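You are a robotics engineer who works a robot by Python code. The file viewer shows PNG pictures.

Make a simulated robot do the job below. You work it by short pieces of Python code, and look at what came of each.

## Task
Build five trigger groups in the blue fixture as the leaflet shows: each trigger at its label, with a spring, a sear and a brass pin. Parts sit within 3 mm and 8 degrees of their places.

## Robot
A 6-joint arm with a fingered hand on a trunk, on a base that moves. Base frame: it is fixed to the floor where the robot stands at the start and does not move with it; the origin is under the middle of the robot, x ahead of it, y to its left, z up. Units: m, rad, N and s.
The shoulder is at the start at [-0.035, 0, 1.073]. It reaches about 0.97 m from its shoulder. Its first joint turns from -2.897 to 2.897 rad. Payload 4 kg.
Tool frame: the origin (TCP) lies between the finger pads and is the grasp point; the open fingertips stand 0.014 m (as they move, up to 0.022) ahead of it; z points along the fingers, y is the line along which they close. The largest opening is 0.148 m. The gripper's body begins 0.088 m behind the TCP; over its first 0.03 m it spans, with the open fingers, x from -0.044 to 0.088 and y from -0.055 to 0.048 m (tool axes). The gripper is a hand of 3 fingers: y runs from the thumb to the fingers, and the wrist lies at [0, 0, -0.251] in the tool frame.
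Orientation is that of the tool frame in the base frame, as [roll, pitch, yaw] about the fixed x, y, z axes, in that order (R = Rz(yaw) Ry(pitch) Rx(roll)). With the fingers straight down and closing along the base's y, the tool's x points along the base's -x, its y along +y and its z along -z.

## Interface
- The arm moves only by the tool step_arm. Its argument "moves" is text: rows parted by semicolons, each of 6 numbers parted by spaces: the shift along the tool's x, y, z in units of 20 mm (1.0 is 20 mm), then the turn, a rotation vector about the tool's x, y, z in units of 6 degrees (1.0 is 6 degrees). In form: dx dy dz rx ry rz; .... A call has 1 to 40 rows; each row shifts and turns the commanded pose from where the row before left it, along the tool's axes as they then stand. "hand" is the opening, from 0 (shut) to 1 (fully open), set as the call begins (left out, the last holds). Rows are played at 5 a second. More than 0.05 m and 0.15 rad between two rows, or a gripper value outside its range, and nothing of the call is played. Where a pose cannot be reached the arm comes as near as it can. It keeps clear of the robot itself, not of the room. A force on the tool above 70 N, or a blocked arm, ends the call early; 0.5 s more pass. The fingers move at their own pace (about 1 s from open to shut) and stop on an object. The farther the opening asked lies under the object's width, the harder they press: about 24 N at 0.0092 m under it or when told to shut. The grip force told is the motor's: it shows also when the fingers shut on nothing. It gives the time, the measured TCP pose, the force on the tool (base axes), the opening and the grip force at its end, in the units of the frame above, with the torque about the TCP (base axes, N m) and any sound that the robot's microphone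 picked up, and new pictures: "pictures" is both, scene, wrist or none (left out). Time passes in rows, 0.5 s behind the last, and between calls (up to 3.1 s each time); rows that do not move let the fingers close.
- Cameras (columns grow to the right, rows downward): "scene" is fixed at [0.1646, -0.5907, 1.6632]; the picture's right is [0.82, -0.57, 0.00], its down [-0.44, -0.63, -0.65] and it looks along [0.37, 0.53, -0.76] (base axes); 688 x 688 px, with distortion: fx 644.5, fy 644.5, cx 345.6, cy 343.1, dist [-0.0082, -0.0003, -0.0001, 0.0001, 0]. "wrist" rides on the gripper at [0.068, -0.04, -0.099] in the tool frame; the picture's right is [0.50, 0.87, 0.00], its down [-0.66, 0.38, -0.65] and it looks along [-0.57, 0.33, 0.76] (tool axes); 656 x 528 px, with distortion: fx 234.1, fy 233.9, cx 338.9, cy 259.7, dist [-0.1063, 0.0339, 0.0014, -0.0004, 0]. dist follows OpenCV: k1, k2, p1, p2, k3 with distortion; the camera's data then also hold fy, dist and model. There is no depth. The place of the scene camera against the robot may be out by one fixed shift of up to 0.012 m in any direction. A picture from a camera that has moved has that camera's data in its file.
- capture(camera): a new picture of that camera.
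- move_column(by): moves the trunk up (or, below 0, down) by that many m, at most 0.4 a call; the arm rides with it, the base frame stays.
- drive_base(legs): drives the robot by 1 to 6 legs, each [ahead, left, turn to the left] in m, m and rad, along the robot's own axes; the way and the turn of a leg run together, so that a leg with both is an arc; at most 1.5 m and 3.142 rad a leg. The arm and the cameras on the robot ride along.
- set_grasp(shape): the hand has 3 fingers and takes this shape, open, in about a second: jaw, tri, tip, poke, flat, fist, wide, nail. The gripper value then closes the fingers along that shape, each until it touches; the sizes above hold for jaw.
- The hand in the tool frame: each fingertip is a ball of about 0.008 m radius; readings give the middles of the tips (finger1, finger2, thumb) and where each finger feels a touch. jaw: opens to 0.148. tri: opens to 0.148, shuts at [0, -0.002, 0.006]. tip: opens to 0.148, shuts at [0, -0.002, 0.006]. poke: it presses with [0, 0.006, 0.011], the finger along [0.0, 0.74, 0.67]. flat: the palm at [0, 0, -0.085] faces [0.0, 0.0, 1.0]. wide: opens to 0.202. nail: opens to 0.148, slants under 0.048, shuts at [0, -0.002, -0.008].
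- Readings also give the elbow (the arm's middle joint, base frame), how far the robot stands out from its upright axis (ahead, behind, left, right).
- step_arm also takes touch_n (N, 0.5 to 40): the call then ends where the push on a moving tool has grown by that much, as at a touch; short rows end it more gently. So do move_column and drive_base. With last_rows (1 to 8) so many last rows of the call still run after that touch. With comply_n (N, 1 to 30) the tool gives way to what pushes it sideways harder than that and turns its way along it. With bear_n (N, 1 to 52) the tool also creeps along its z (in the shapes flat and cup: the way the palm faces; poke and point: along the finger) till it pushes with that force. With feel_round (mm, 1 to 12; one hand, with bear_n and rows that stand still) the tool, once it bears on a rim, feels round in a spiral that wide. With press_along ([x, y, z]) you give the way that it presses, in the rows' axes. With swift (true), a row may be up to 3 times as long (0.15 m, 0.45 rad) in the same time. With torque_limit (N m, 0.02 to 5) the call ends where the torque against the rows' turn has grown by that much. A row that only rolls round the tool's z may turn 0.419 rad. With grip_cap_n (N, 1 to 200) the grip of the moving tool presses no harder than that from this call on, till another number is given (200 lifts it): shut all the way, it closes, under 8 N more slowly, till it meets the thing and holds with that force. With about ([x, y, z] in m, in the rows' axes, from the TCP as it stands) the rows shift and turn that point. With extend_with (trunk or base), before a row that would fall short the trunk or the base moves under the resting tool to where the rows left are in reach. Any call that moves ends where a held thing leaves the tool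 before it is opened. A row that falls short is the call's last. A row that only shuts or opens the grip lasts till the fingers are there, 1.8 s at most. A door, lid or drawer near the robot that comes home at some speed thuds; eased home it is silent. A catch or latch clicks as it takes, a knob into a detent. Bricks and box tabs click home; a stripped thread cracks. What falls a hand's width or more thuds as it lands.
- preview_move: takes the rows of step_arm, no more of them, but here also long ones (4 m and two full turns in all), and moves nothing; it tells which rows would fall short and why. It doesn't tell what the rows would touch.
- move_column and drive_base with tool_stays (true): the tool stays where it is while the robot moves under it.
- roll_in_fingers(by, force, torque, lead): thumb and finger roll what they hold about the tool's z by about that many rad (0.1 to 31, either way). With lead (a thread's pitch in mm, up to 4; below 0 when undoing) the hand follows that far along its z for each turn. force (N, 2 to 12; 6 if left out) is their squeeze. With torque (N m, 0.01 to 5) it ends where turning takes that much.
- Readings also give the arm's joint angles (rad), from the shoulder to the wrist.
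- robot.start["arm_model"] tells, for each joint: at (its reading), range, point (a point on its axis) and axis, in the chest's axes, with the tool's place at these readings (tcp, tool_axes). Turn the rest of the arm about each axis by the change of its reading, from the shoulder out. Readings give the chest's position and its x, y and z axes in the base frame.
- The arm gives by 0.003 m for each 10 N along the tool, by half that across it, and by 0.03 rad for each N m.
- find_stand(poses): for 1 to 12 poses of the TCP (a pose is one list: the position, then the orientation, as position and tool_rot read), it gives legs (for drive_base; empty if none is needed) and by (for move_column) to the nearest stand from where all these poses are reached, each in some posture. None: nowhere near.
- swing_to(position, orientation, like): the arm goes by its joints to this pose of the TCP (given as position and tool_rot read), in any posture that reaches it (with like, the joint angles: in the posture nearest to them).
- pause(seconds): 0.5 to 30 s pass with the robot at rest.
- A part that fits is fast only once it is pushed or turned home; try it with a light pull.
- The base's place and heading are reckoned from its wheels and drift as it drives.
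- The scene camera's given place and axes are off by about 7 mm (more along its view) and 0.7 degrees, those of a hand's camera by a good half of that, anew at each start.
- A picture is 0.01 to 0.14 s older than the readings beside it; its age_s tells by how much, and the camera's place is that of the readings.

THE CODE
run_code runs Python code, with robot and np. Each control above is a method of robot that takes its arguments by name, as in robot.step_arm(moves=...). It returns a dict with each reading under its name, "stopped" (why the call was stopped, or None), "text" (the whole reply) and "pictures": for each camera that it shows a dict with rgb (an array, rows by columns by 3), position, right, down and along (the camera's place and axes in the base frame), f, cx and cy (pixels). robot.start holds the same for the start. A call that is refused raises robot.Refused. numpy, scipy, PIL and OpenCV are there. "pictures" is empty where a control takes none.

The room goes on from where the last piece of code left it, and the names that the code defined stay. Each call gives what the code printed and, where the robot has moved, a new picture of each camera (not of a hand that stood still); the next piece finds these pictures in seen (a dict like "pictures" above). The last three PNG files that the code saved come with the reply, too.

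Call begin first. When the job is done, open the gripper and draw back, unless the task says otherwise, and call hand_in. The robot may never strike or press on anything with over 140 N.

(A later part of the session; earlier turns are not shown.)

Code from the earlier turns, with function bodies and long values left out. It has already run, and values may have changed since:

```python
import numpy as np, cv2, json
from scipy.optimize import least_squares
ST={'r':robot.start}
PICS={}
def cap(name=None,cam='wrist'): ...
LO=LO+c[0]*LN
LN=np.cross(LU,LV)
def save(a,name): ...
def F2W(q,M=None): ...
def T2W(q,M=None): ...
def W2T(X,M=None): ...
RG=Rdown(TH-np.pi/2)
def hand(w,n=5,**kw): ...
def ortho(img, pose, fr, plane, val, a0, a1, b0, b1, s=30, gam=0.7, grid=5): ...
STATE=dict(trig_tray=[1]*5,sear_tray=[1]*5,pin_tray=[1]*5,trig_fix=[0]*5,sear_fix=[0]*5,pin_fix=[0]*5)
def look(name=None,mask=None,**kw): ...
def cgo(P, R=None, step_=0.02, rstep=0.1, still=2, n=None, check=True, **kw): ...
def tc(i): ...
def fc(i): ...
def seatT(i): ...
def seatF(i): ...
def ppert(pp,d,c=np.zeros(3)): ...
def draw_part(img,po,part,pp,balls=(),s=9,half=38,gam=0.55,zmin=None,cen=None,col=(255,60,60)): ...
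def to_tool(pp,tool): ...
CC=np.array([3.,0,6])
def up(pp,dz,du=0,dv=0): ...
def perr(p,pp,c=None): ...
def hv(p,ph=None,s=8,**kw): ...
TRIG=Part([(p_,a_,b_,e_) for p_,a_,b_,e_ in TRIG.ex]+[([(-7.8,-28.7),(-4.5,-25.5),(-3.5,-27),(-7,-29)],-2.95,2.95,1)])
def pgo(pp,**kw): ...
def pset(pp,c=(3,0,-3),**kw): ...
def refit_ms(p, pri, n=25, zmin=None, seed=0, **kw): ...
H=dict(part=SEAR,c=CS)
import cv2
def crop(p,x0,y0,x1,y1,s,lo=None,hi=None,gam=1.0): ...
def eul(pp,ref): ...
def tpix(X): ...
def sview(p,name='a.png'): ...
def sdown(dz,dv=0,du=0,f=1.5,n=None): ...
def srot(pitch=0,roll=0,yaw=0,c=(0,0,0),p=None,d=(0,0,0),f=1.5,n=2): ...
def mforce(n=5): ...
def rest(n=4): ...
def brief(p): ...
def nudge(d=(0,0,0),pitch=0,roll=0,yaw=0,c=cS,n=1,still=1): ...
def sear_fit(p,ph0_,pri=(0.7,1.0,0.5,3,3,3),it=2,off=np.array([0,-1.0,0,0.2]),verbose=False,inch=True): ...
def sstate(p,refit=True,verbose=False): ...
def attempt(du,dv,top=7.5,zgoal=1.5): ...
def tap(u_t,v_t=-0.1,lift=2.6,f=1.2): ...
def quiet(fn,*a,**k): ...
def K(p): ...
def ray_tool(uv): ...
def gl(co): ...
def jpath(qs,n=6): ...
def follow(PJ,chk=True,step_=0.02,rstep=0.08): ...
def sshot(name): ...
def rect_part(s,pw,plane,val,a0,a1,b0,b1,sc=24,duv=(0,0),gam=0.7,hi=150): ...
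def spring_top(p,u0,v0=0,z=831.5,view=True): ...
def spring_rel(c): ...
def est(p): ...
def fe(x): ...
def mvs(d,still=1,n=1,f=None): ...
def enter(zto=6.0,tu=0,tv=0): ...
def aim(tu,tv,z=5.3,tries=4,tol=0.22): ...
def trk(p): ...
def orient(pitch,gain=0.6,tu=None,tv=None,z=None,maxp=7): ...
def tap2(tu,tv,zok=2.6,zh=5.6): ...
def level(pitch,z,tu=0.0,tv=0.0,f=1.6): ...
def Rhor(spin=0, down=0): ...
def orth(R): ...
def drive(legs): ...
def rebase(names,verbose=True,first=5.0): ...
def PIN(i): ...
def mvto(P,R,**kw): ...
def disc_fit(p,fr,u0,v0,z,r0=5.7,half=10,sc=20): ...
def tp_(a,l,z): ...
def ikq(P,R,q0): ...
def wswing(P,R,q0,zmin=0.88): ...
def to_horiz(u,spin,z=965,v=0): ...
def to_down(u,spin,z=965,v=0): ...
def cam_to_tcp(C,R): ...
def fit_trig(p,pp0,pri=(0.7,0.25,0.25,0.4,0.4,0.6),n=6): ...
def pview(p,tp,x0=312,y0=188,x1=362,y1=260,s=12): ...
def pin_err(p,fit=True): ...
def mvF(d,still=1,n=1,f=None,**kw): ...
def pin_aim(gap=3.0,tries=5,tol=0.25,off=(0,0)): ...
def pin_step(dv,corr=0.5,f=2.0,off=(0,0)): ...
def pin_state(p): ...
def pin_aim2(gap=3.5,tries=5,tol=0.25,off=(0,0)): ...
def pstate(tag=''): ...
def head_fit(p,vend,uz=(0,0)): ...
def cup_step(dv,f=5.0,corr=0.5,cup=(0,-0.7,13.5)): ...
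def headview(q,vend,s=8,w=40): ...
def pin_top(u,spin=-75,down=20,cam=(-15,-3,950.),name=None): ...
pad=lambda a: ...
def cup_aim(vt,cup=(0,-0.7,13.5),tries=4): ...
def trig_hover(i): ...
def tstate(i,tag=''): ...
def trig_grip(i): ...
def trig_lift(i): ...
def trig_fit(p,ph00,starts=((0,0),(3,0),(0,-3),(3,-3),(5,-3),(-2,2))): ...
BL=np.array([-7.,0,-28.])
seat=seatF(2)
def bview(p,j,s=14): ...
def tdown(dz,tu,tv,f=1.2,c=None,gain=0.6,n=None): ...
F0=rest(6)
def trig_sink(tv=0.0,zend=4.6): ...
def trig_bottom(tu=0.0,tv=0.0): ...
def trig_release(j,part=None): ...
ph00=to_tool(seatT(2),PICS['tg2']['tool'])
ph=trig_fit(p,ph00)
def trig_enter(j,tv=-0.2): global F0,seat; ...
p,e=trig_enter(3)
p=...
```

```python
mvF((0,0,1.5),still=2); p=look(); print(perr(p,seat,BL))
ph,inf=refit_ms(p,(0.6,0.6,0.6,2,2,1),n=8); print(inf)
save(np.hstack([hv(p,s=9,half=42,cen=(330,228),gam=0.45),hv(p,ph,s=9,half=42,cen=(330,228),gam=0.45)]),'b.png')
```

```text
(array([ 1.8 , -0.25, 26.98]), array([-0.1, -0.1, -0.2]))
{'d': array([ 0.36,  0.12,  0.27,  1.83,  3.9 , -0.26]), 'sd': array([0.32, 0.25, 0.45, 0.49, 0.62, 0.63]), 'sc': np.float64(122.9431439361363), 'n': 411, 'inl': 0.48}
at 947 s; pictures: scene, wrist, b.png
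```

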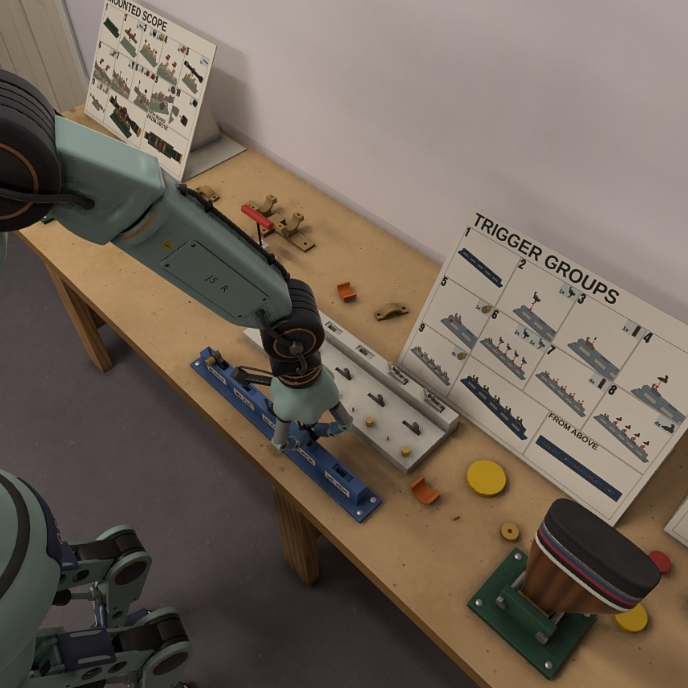

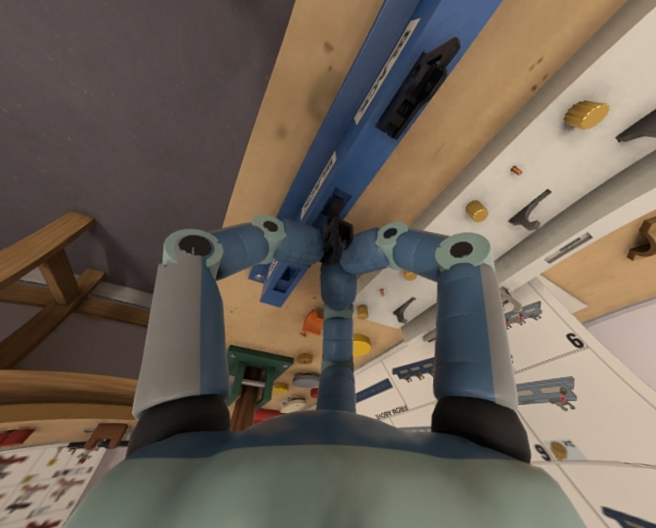

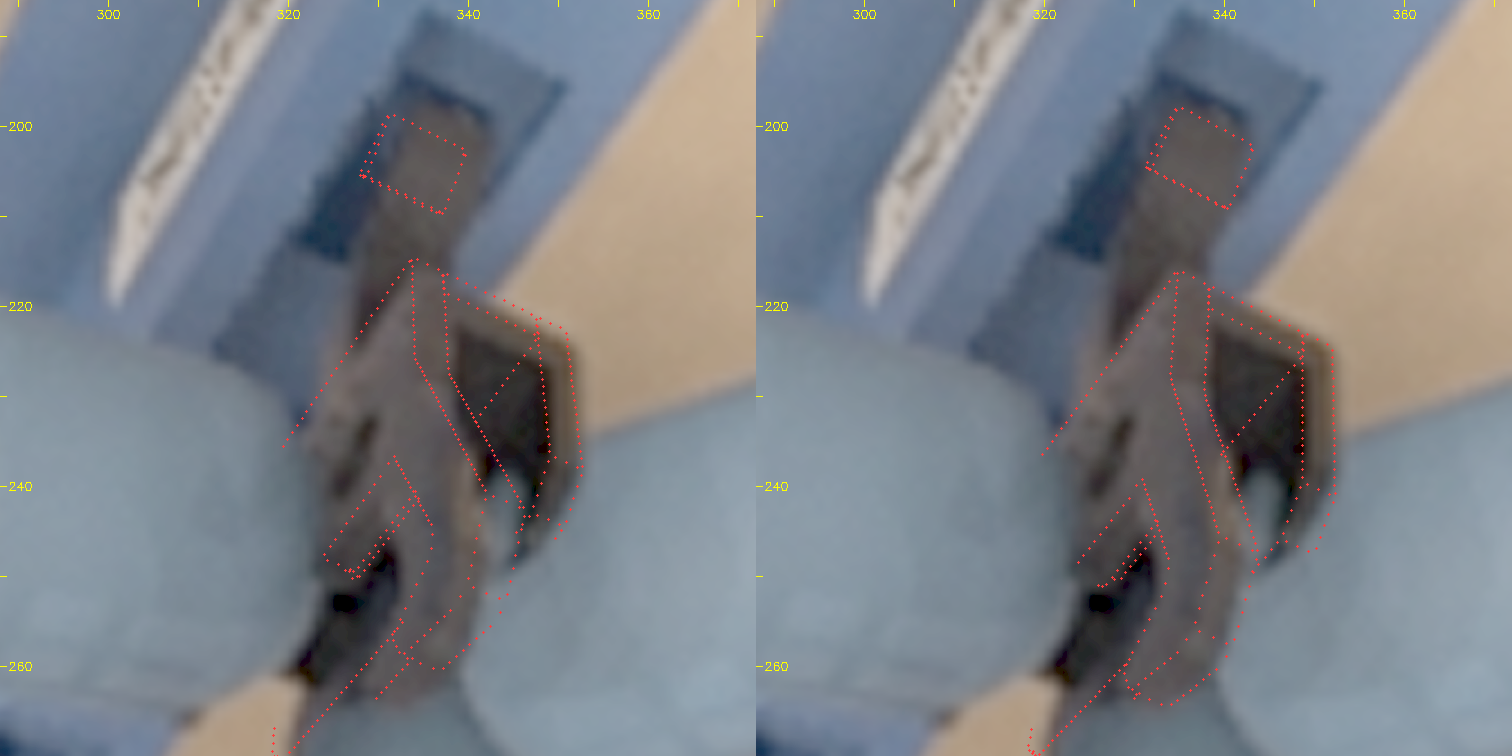

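```python
H['ph']=ph
ph,inf=refit_ms(p,(0.5,0.5,0.5,1.5,1.5,1),n=10); print(inf); H['ph']=ph; print(eul(ph,ph00).round(1),perr(p,seat,BL))
mvF((0,0,3),still=1)
p,e=pset(up(seat,30,2.3,-0.4),c=BL,tol=(0.6,0.4,0.8)); print(perr(p,seat,BL)); pa=p
ok,e,fo,p=tdown(-1.5,2.3,-0.4,f=1.3)
save(np.vstack([bview(pa,3,16),bview(p,3,16)]),'a.png'); save(hv(p,s=9,half=42,cen=(330,228),gam=0.45),'b.png')
```

```text
{'d': array([-0.04, -0.  ,  0.01,  0.29,  0.33, -0.03]), 'sd': array([0.29, 0.22, 0.38, 0.48, 0.59, 0.62]), 'sc': np.float64(129.1008151194055), 'n': 412, 'inl': 0.51}
[-1.2  6.1 -1.8] (array([-0.35,  1.18, 28.1 ]), array([ 2. ,  4.1, -0.5]))
(array([ 2.26, -0.08, 29.79]), array([ 0.1, -0. , -0. ]))
free [ 2.72 -0.01 28.6 ] [ 0.2 -0.  -0. ] F [ 0.02  0.04 -0.24] w 0.0133
at 953 s; pictures: scene, wrist, a.png, b.png
```

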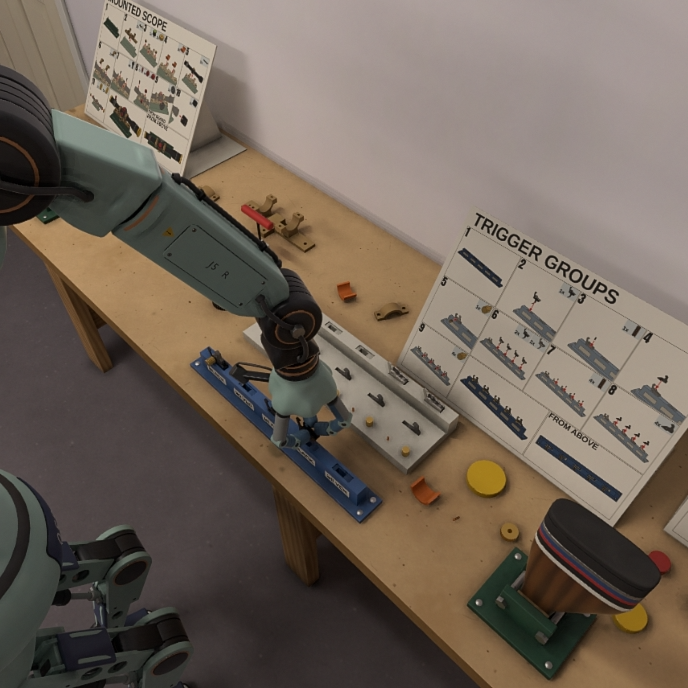

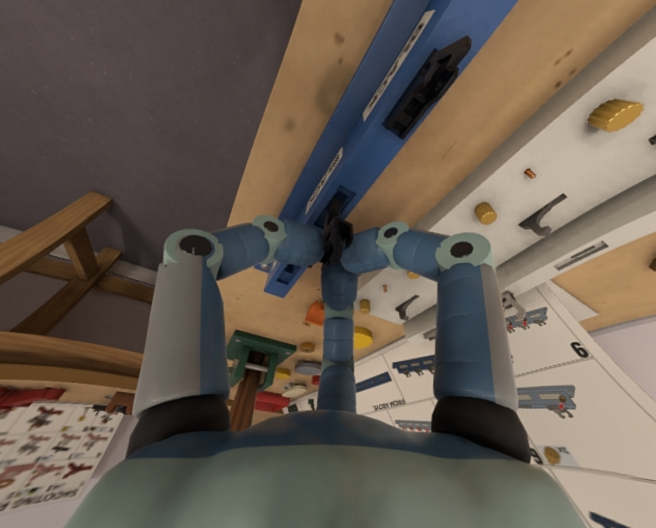

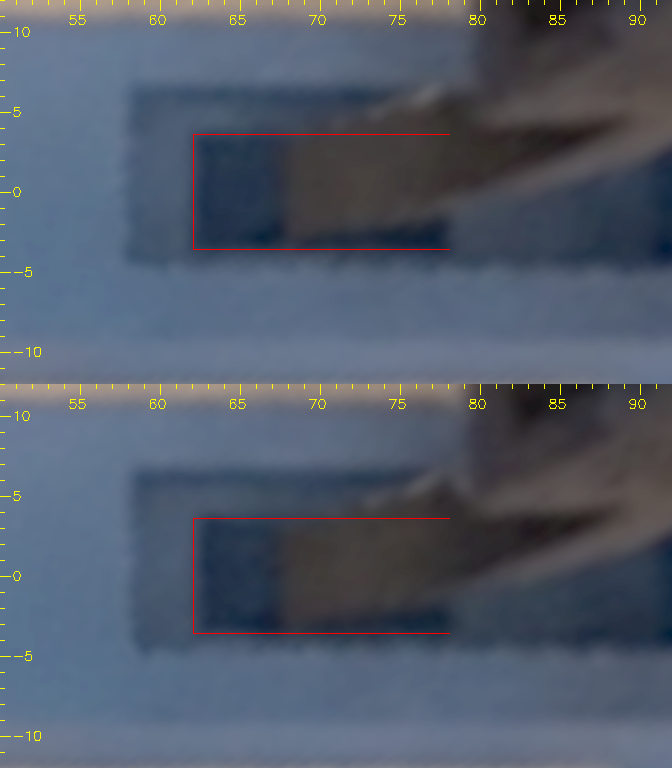

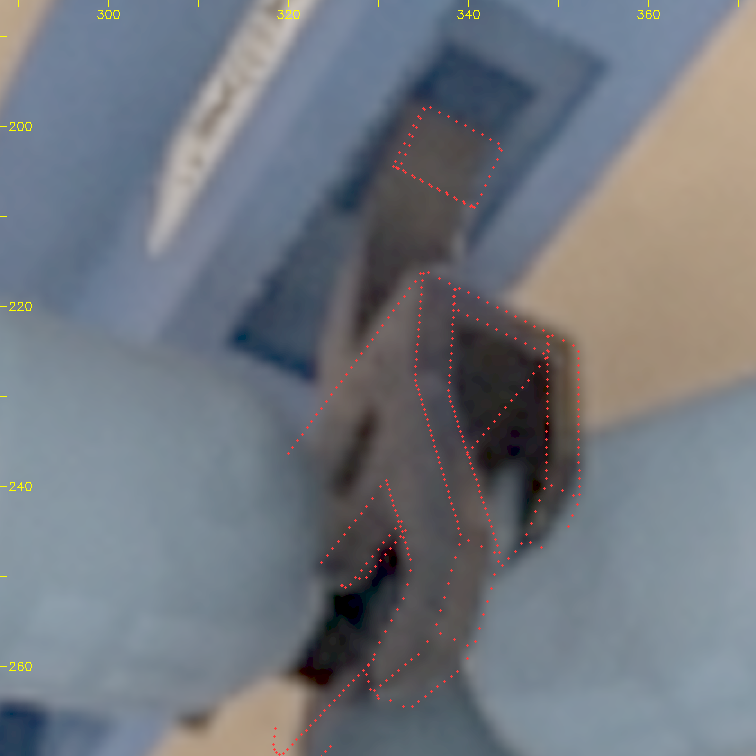

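```python
vs=[]
for k in range(4):
    ok,e,fo,p=tdown(-1.2,2.0,0.45,f=1.3); vs.append(bview(p,3,11))
    if not ok or fo[2]>0.6 or e[2]<24.3: break
save(np.vstack(vs),'a.png')
```

```text
HIT  [ 2.04  0.24 27.88] [ 0.1 -0.  -0. ] F [ 0.09 -0.03  0.59] w 0.0134
at 955 s; pictures: scene, wrist, a.png
```

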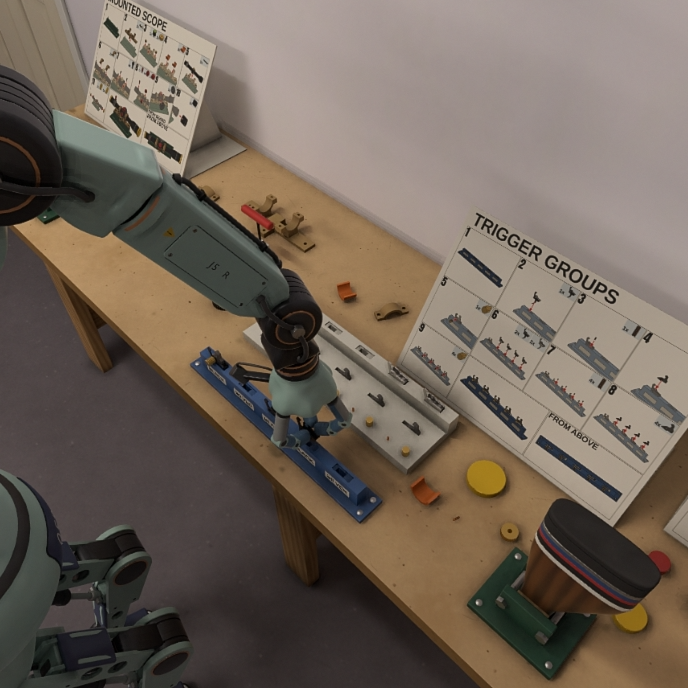

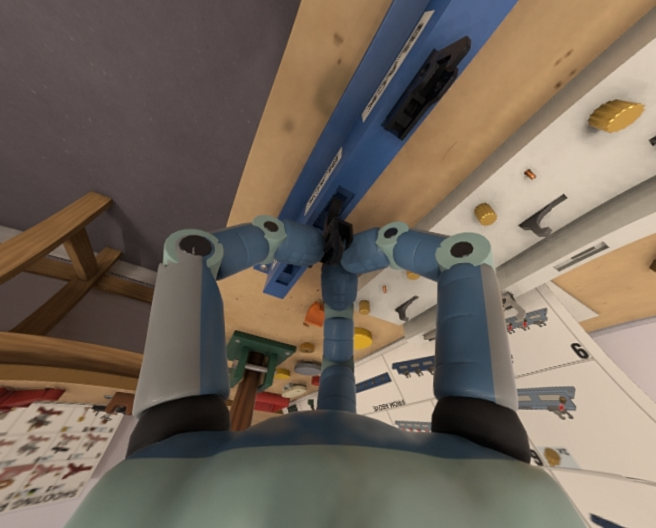

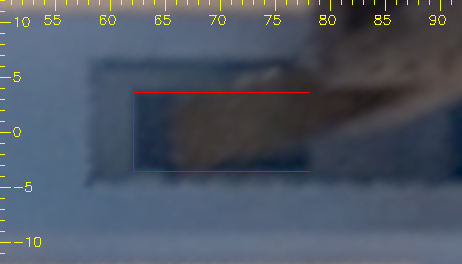

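```python
def bview2(p,j,s=34):
    a=ortho(p['rgb'],p['pose'],F2W,'z',819.4,fc(j)-17,fc(j)+12,-8,8,s,1.0).astype(np.float32)
    lo,hi=np.percentile(a,1),np.percentile(a,92); a=np.ascontiguousarray((np.clip((a-lo)/(hi-lo),0,1)**0.8*255).astype(np.uint8))
    for v in (-3.6,3.6):
        for u in np.arange(-9.9,6.2,1.0): cv2.circle(a,(int((17+u)*s),int((8-v)*s)),1,(255,0,0),-1)
    return a
def avg_look(n=4):
    p=look(); ims=[p['rgb'].astype(np.float32)]+[cap()['rgb'].astype(np.float32) for _ in range(n-1)]
    q=dict(p); q['rgb']=np.mean(ims,0).astype(np.float32); return q
q=avg_look(5)
save(bview2(q,3),'a.png'); save(crop(q,315,180,365,235,16,lo=10,hi=90,gam=0.8),'b.png')
```

```text
at 955 s; pictures: a.png, b.png
```

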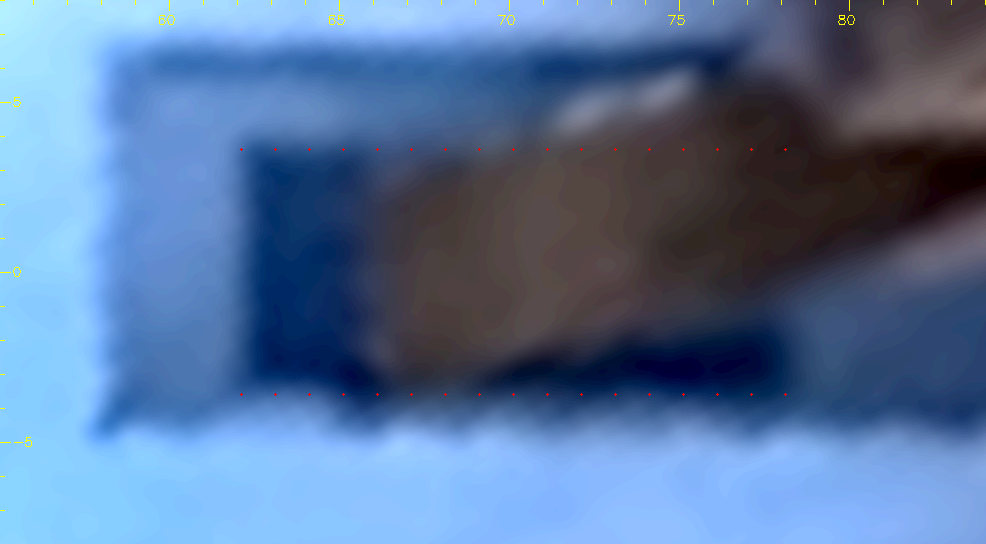

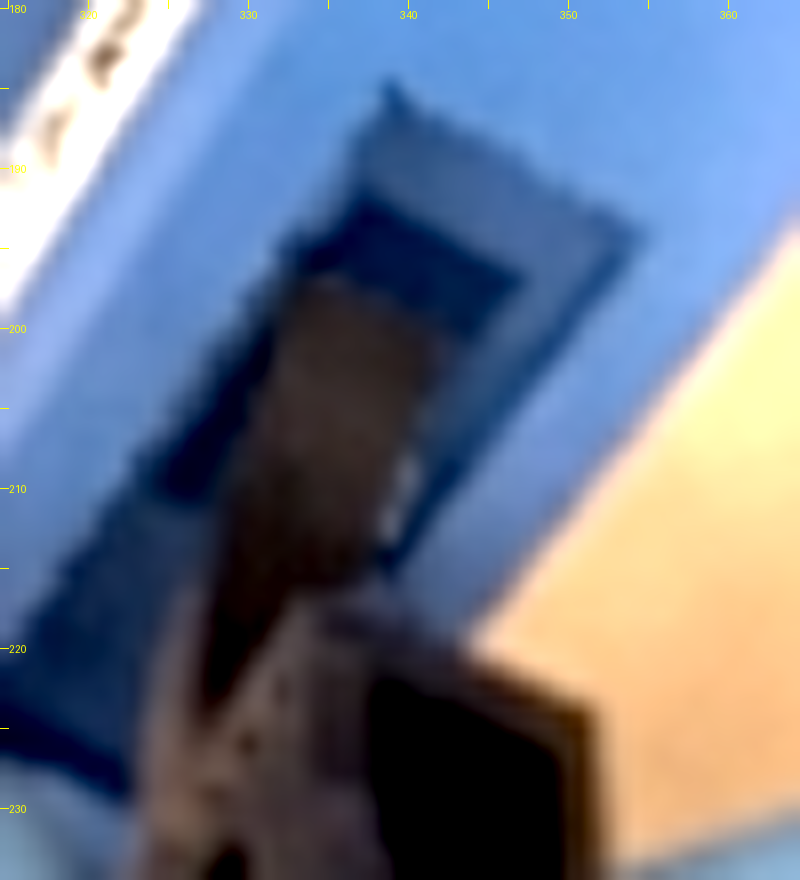

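```python
mvF((0,0.9,0.6),still=2); q=avg_look(3); print(perr(q,seat,BL)); vs=[bview2(q,3,20)]
for k in range(4):
    ok,e,fo,p=tdown(-1.2,2.0,0.9,f=1.3); vs.append(bview2(avg_look(3),3,20))
    if not ok or fo[2]>0.6 or e[2]<25: break
save(np.vstack(vs),'a.png')
```

```text
(array([ 1.92,  0.18, 28.89]), array([ 0.1, -0. , -0. ]))
free [ 2.08  1.42 27.77] [ 0.1  0.  -0. ] F [ 0.1  -0.46 -0.16] w 0.0133
free [ 2.32  1.85 25.89] [ 0.2 -0.1 -0. ] F [ 0.2  -0.31  0.16] w 0.0133
free [ 2.18  0.17 25.21] [ 0.2 -0.  -0. ] F [ 0.12  0.1  -0.13] w 0.0132
free [ 1.57  0.86 23.64] [0.1 0.  0. ] F [-0.07 -0.03  0.1 ] w 0.0133
at 962 s; pictures: scene, wrist, a.png
```

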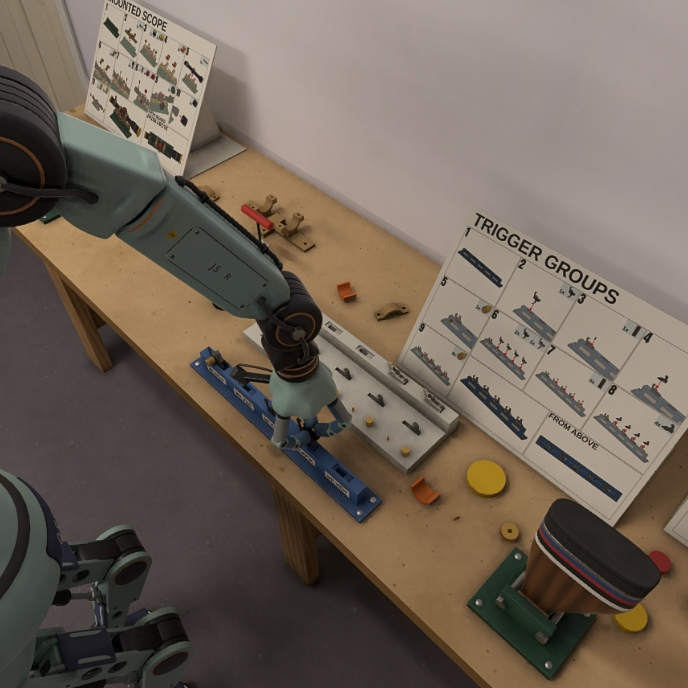

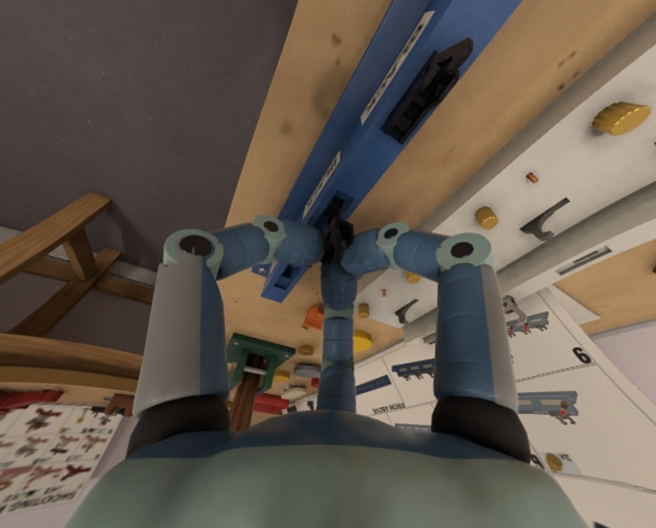

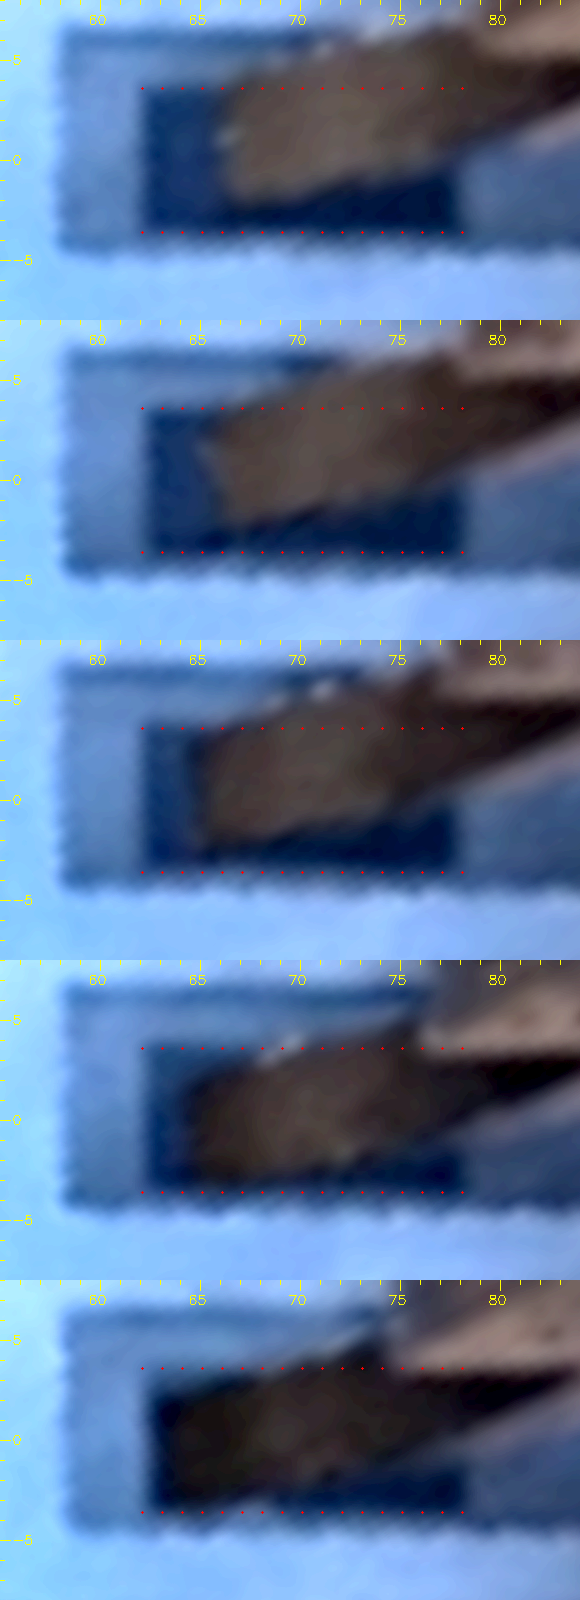

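```python
p=trig_sink(0.2,zend=5.2); 
ph,inf=refit_ms(p,(0.4,0.4,0.4,1.5,1.5,1),n=8,zmin=-2); print(inf)
save(np.hstack([hv(p,s=9,half=42,cen=(330,235),gam=0.45),hv(p,ph,s=9,half=42,cen=(330,235),gam=0.45)]),'b.png')
```

```text
free [ 2.4   0.31 21.12] [ 0.1 -0.  -0.1] F [-0.4   0.13 -0.46] w 0.0133
free [ 2.3   1.06 17.39] [0.2 0.  0. ] F [ 0.31 -0.06 -0.07] w 0.0133
free [ 1.29  0.26 14.28] [ 0.2  0.  -0. ] F [-0.27 -0.15 -0.46] w 0.0133
free [ 1.53  0.21 11.03] [0.2 0.  0. ] F [ 0.05 -0.23  0.1 ] w 0.0133
free [0.17 0.62 7.52] [ 0.2 -0.  -0. ] F [-0.09 -0.76 -0.08] w 0.0133
free [0.01 0.44 5.65] [ 0.2 -0.  -0. ] F [-0.08 -0.38 -0.05] w 0.0133
free [0.12 0.35 4.6 ] [0.2 0.  0. ] F [-0.12 -0.39  0.09] w 0.0133
{'d': array([ 0.46,  0.49, -0.16, -0.01, -1.5 , -1.38]), 'sd': array([0.27, 0.2 , 0.31, 0.58, 0.64, 0.66]), 'sc': np.float64(107.49319054149476), 'n': 305, 'inl': 0.55}
at 972 s; pictures: scene, wrist, b.png
```

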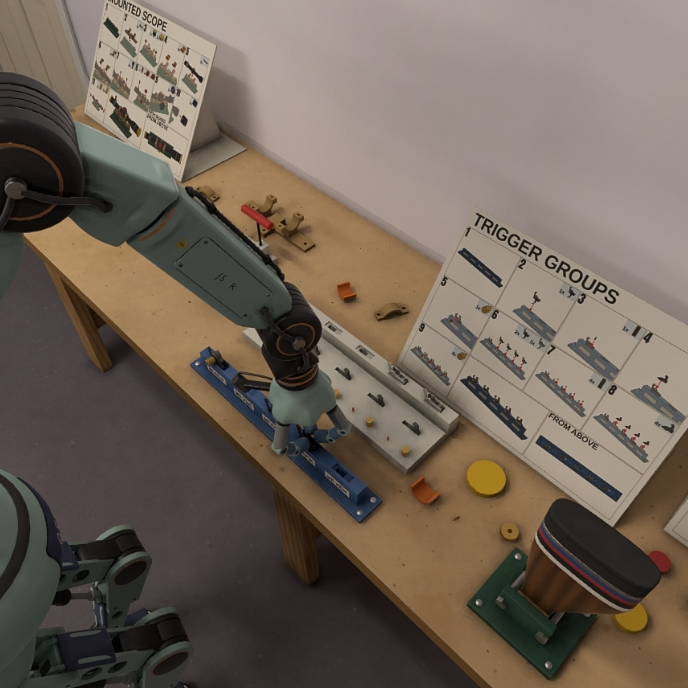

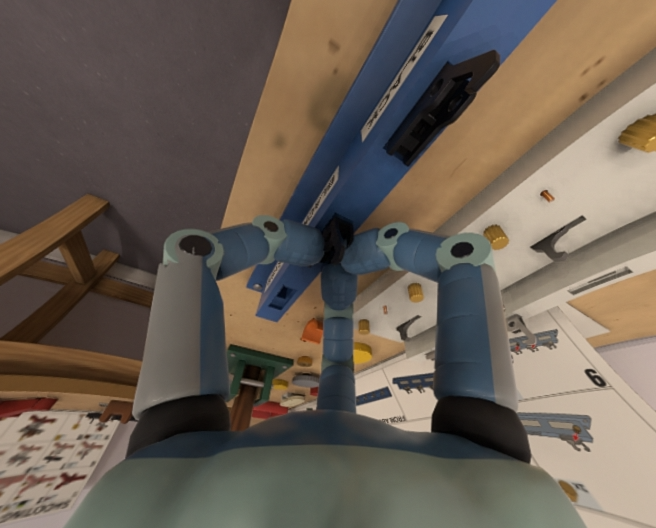

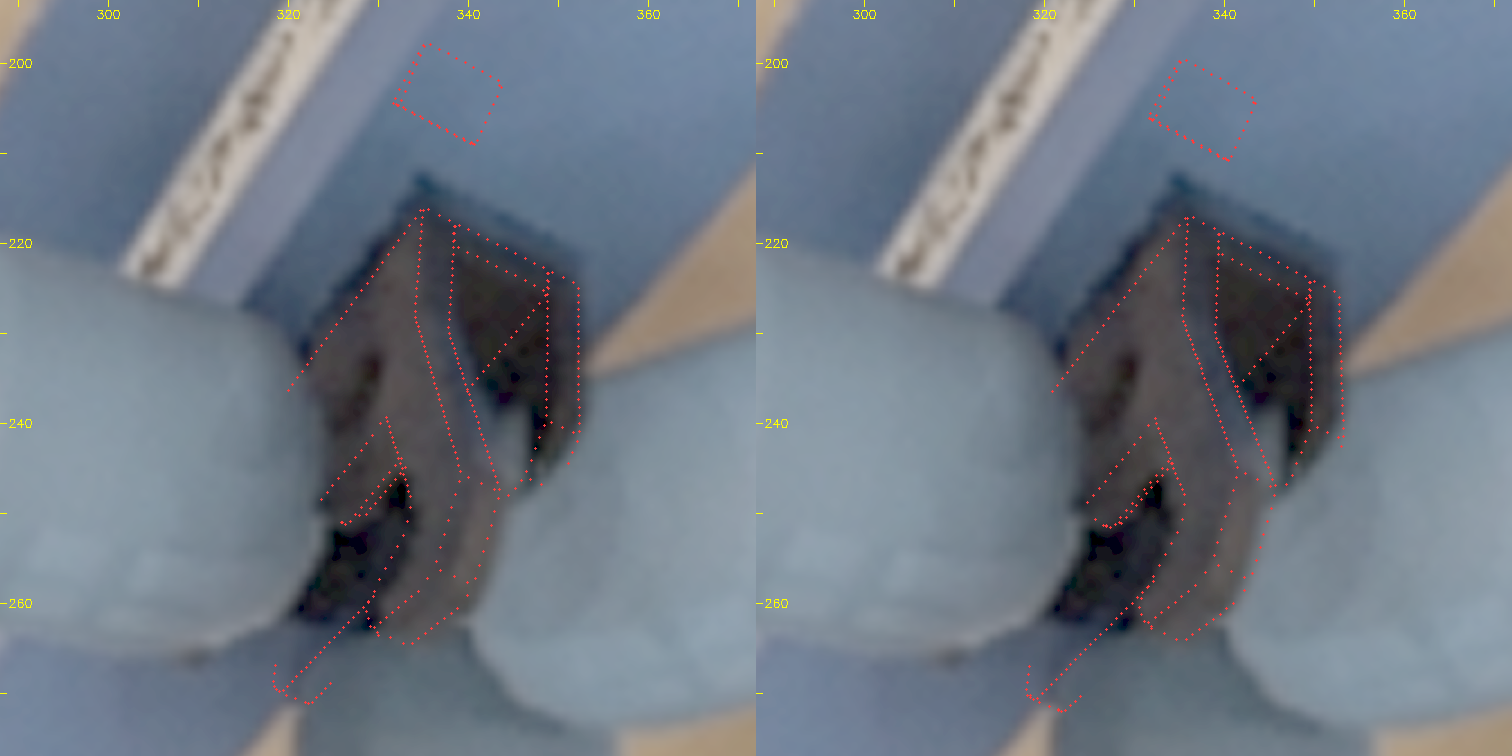

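```python
p,e=trig_bottom(-0.2,-0.3)
save(hv(p,s=9,half=42,cen=(330,235),gam=0.45),'b.png')
```

```text
free [ 0.05 -0.58  2.95] [ 0.2 -0.  -0.1] F [-0.33  0.52 -0.02] w 0.0134
free [ 0.04 -0.51  1.92] [ 0.1  0.  -0. ] F [-0.37  0.52 -0.33] w 0.0134
free [ 0.36 -0.43  0.75] [0.2 0.  0. ] F [ 0.59  0.37 -0.45] w 0.0134
HIT  [ 0.01 -0.24  0.26] [0.2 0.  0. ] F [ 0.51 -0.19  0.01] w 0.0134
at 979 s; pictures: scene, wrist, b.png
```

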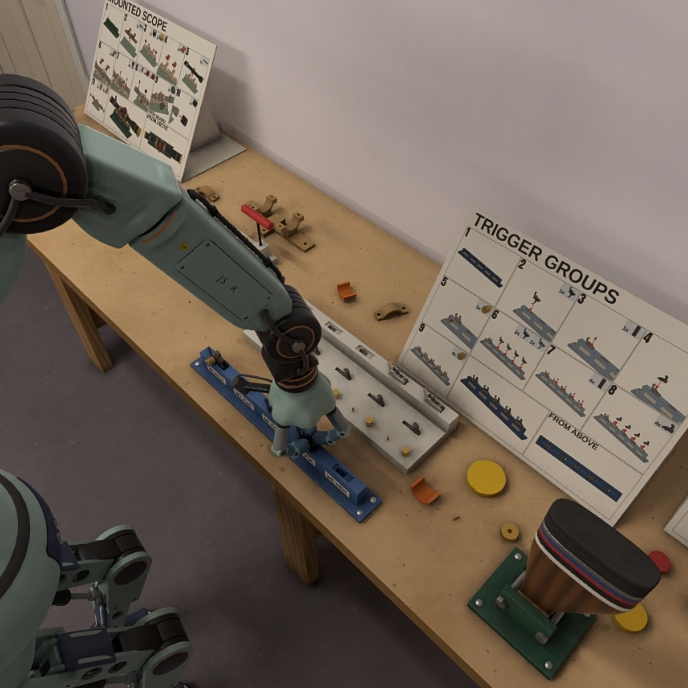

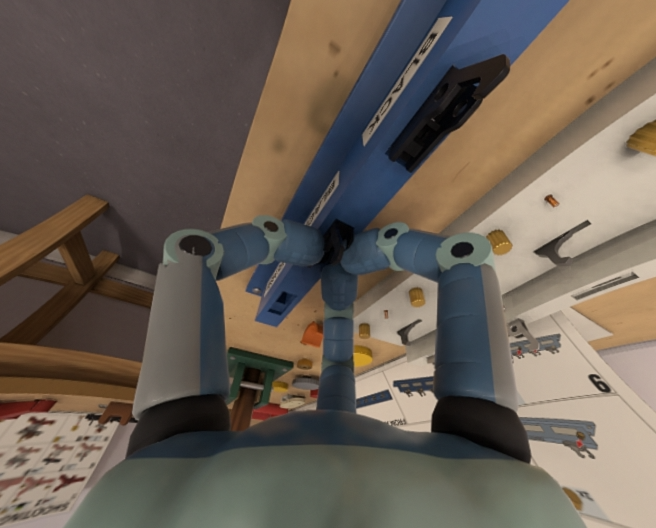

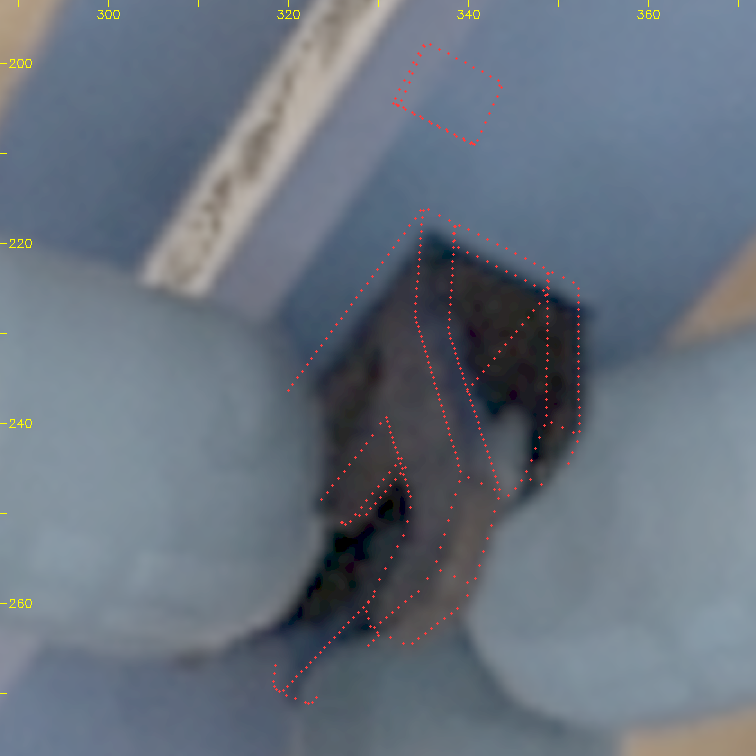

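```python
p,tp=trig_release(3)
a=draw_part(p['rgb'],p['pose'],TRIG,tp,(),s=9,half=40,zmin=0.5,gam=0.45)
cgo(F2W((fc(3)+4,7,885)),RG,still=0)
p,tp=trig_hover(3); PICS['sv0']=p
b=draw_part(p['rgb'],p['pose'],TRIG,tp,(),s=9,half=40,zmin=0.5,gam=0.8)
save(np.hstack([a,b]),'a.png')
```

```text
trigger 3 [-0.41  0.36 -0.24] [ 0.6 -0.8 -0.3] 0.63
hover [-0.4   0.27  0.36] trigger [-0.7   0.12 -0.01] [-0.1 -0.   0. ] {'d': array([-0.7 ,  0.11, -0.01,  0.04, -0.03, -0.07]), 'sd': array([0.2 , 0.11, 0.2 , 0.28, 0.29, 0.36]), 'sc': 166.6, 'n': 439, 'inl': 0.62}
at 988 s; pictures: scene, wrist, a.png
```

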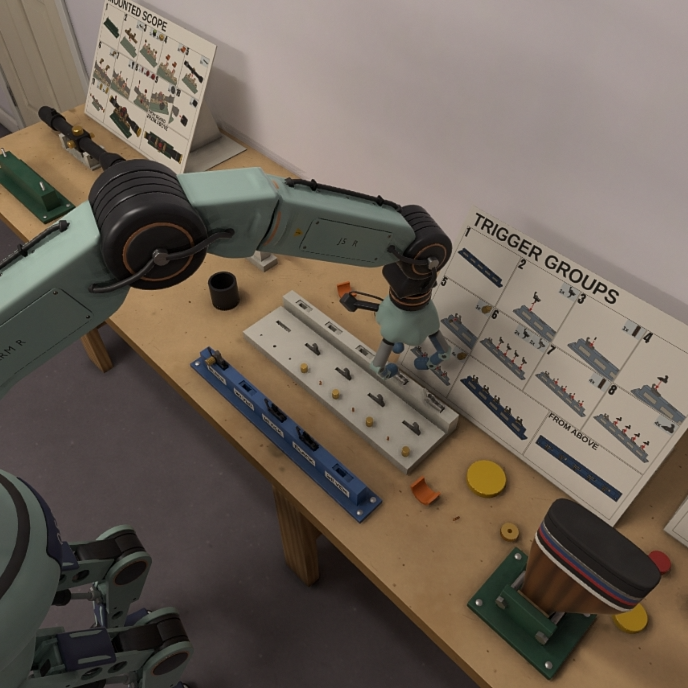

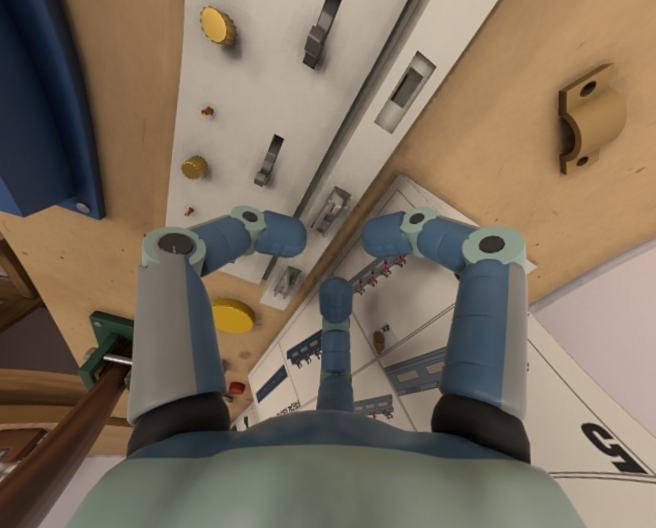

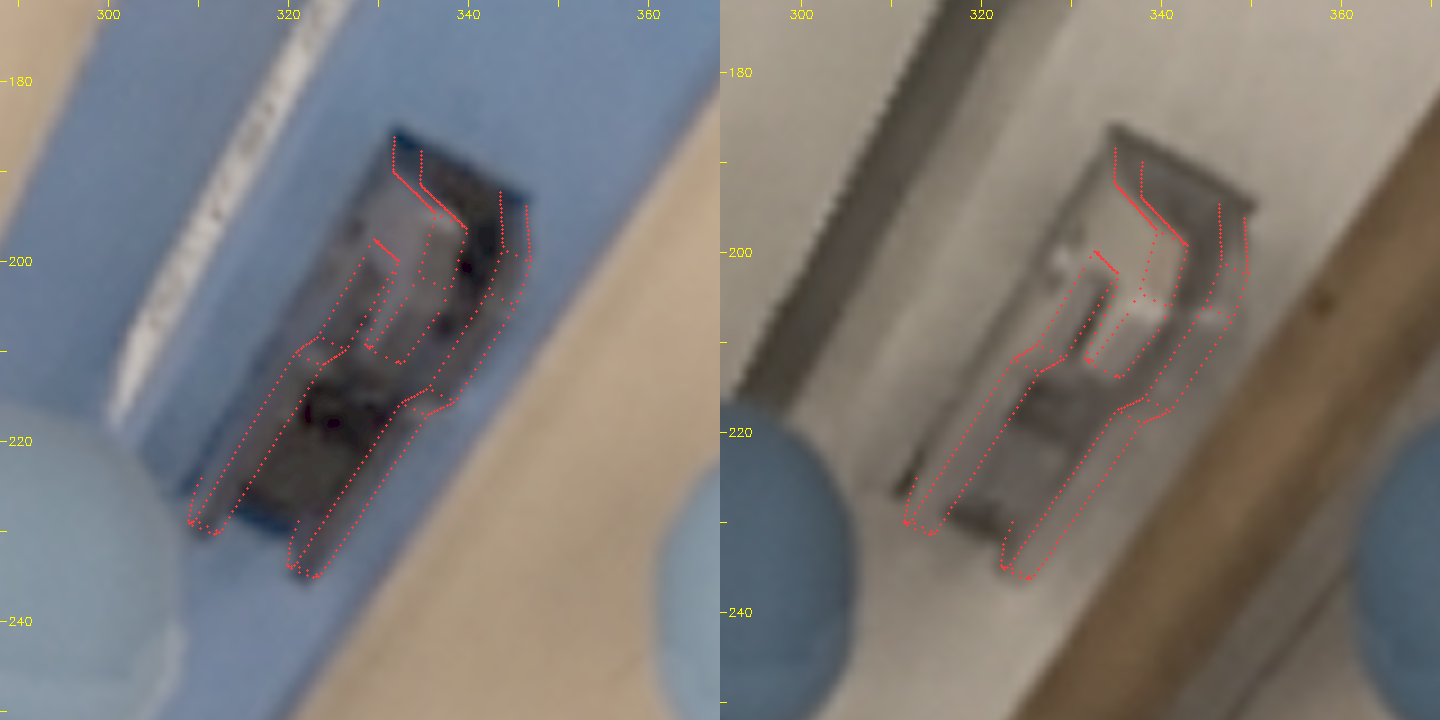

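```python
p=trig_grip(3); PICS['tg3']=p
hand(0.0,3,grip_cap_n=6); print(ST['r'].get('touch'))
p=trig_lift(3); STATE['trig_tray'][3]=0
ph00=to_tool(seatT(3),PICS['tg3']['tool'])
cgo(T2W((tc(3),100,890)),RG,still=0)
cgo(F2W((20,50,892)),RG,still=2); p=look('tg3c')
ph=trig_fit(p,ph00)
save(np.hstack([crop(p,290,190,370,270,9,gam=0.8),hv(p,ph,s=9,half=40,cen=(330,230),gam=0.8)]),'a.png')
```

```text
down TCP T [  4.33 114.24 816.93] F [0.34 0.29 0.23] w 0.0333 tips [[0.0212, 0.0125, -0.0082], [-0.0217, 0.0129, -0.0082], [-0.0001, -0.0246, -0.0075]]
shut TCP T [  4.39 113.87 816.65] F [ 0.54 -1.76 -0.17] w 0.0249 tips [[0.0144, 0.0079, -0.0108], [-0.0142, 0.0112, -0.0091], [0.0002, -0.0225, -0.0081]]
ease TCP T [  4.46 113.74 816.6 ] F [ 0.26 -0.99  0.  ] w 0.0249 tips [[0.0144, 0.0079, -0.0108], [-0.0142, 0.0112, -0.0091], [0.0002, -0.0225, -0.0081]]
ease TCP T [  4.48 113.73 816.59] F [ 0.4  -0.64  0.25] w 0.0249 tips [[0.0144, 0.0079, -0.0108], [-0.0142, 0.0112, -0.0091], [0.0002, -0.0225, -0.0081]]
[None, [-0.0131, 0.006, -0.0018], [-0.0005, -0.0176, -0.0009]]
t 1005.9 p [0.6055, -0.1121, 0.8207] rot [3.139, 0.003, 1.747] F [-0.2, 1.0, 2.0] T [0.02, 0.02, 0.01] w 0.0191 gf 5.0 stop stopped in row 3: the held thing left the tool; the commanded pose is now the measured one {'touch': [[0.0124, 0.0003, -0.0096], [-0.008, 0.0002, -0.0043], [-0.0005, -0.0099, -0.0043]], 'stopped in row 3': 'the held thing left the tool; the commanded pose is now the measured one'}

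False 3 [-0.08 -0.69  2.52] 0.0165 | True 4 [-0.49 -1.07  0.46] 0.0118 | True 6 [ 0.04 -1.07 -0.27] 0.0107 | True 8 [ 0.26 -0.1  -0.43] 0.0095 | True 8 [-0.3  -0.56 -0.2 ] 0.0079 | True 10 [ 0.05 -0.09 -0.36] 0.008 | 
lifted TCP T [  4.11 113.08 855.02] F [-0.04 -0.22 -0.25] w 0.008 tips [[0.0099, 0.0076, -0.0096], [-0.005, 0.0029, -0.011], [0.0, -0.0126, -0.0081]]
0 0 109.2 0.42 [-1.26  0.92 -0.23] [-1.2 -0.4 -0.3]
3 0 80.0 0.4 [1.23 0.56 0.26] [2.1 4.  3.3]
0 -3 80.7 0.34 [-0.26  0.32  0.  ] [-0.4 -0.4 -4.5]
3 -3 72.9 0.35 [-0.09 -0.62 -2.59] [-1.6  5.2 -1.3]
5 -3 73.5 0.33 [-0.12 -0.76 -2.49] [-1.3  7.9 -0.5]
-2 2 97.0 0.37 [-0.02 -0.5  -2.83] [-1.5 -0.7  2.4]
at 1021 s; pictures: scene, wrist, a.png
```

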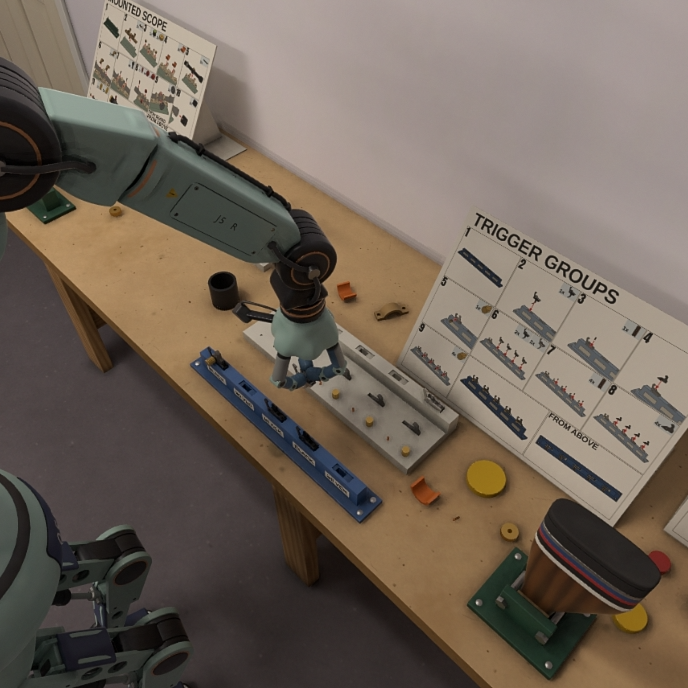

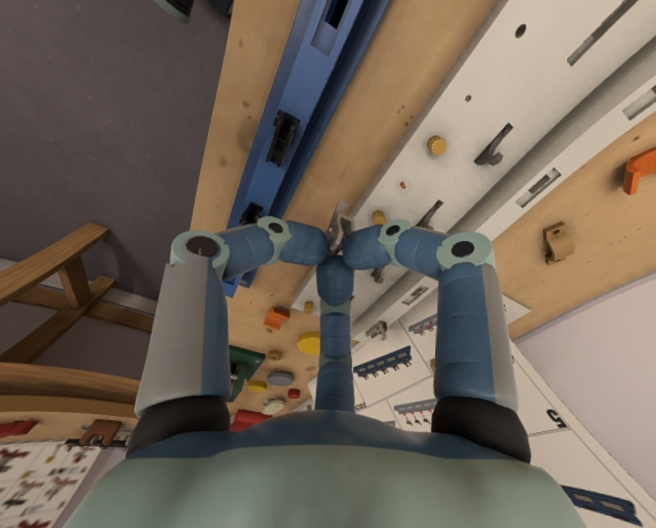

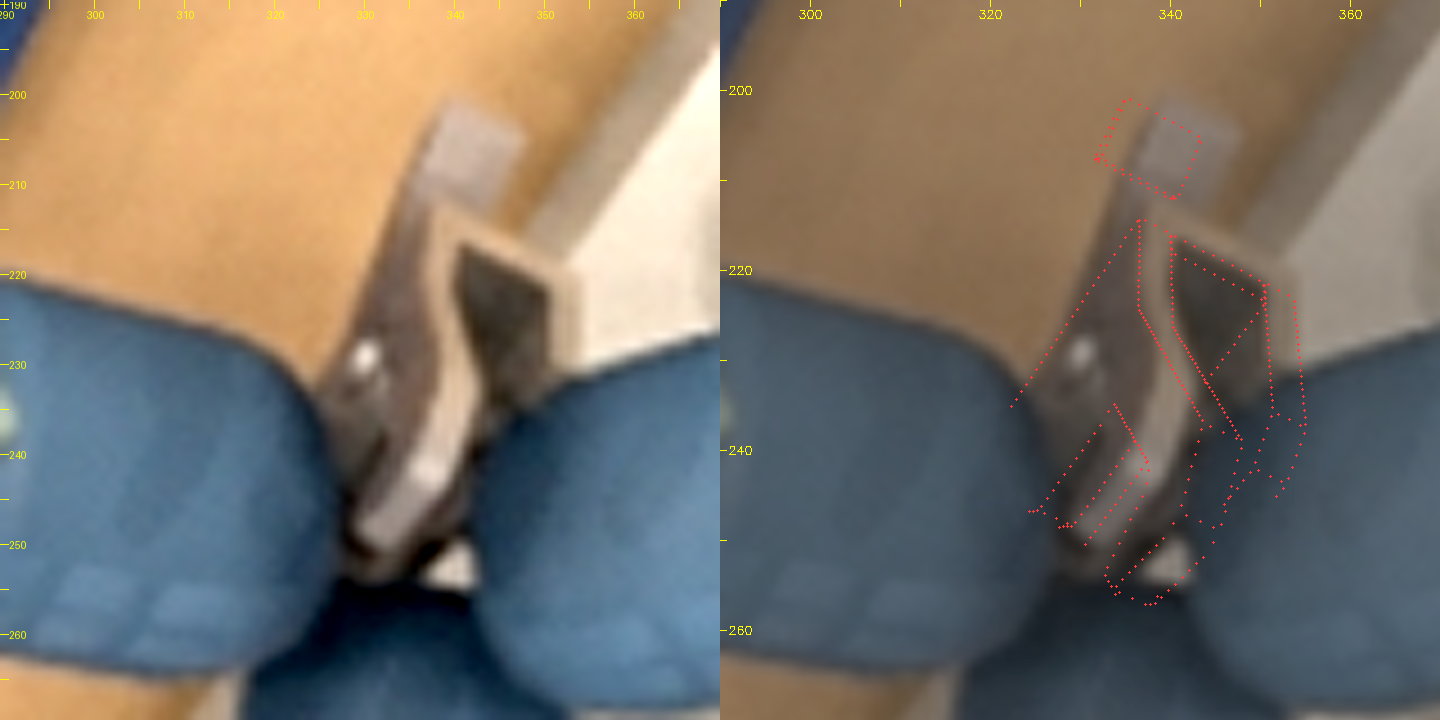

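```python
print(ST['r'].get('touch'),ST['r']['fingertips'],ST['r']['gripper_force'])
q=avg_look(4); p=q; p['rgb']=np.clip(p['rgb'],0,255).astype(np.uint8)
save(crop(p,315,195,365,262,14,gam=0.8),'b.png')
# key points picked by eye: front bottom corners, hook tip, blade tip
keys=[((-13.2,-5.1,-3),(337.2,210.8)),((-13.2,5.1,-3),(353.6,219.5)),((-7.8,-2.95,-28.7),(339.6,200.2)),((-7.8,2.95,-28.7),(347.8,204.5)),((-16.2,-4.1,27.5),(337.0,241.5)),((-10.5,-4.1,25.6),(330.5,250.0))]
KX=np.array([k[0] for k in keys],float);KU=np.array([k[1] for k in keys],float)
pri=np.array([2,2,4,8,8,4.])
for idx in ([0,1,2,3,4,5],[0,1,4,5]):
    s=least_squares(lambda d:np.r_[(tpix(KX[idx]@ppert(ph00,d,CC)[0].T/1000+ppert(ph00,d,CC)[1])-KU[idx]).ravel()/0.6,d/pri],np.zeros(6))
    print(s.x.round(2),s.fun.round(1))
    if len(idx)==6: phA=ppert(ph00,s.x,CC)
    else: phB=ppert(ph00,s.x,CC)
save(np.hstack([hv(p,phA,s=9,half=40,cen=(335,230),gam=0.8),hv(p,phB,s=9,half=40,cen=(335,230),gam=0.8)]),'a.png')
```

```text
[[0.0077, 0.0024, -0.0017], None, [0.0034, -0.0095, -0.0008]] [[0.0099, 0.0076, -0.0096], [-0.005, 0.0029, -0.011], [-0.0005, -0.0126, -0.007]] 5.9
[-1.93  0.93 -2.24  4.6  -0.07  1.87] [-0.5  0.3  1.4  0.8 -0.6 -0.4 -0.2 -0.1 -0.5  0.9  0.3 -1.5 -1.   0.5 -0.6  0.6 -0.   0.5]
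[-2.01  0.52 -2.13  4.08  0.02  1.1 ] [-1.  -0.2  0.7  0.5 -0.1  1.1  0.3 -1.4 -1.   0.3 -0.5  0.5  0.   0.3]
at 1021 s; pictures: b.png, a.png
```

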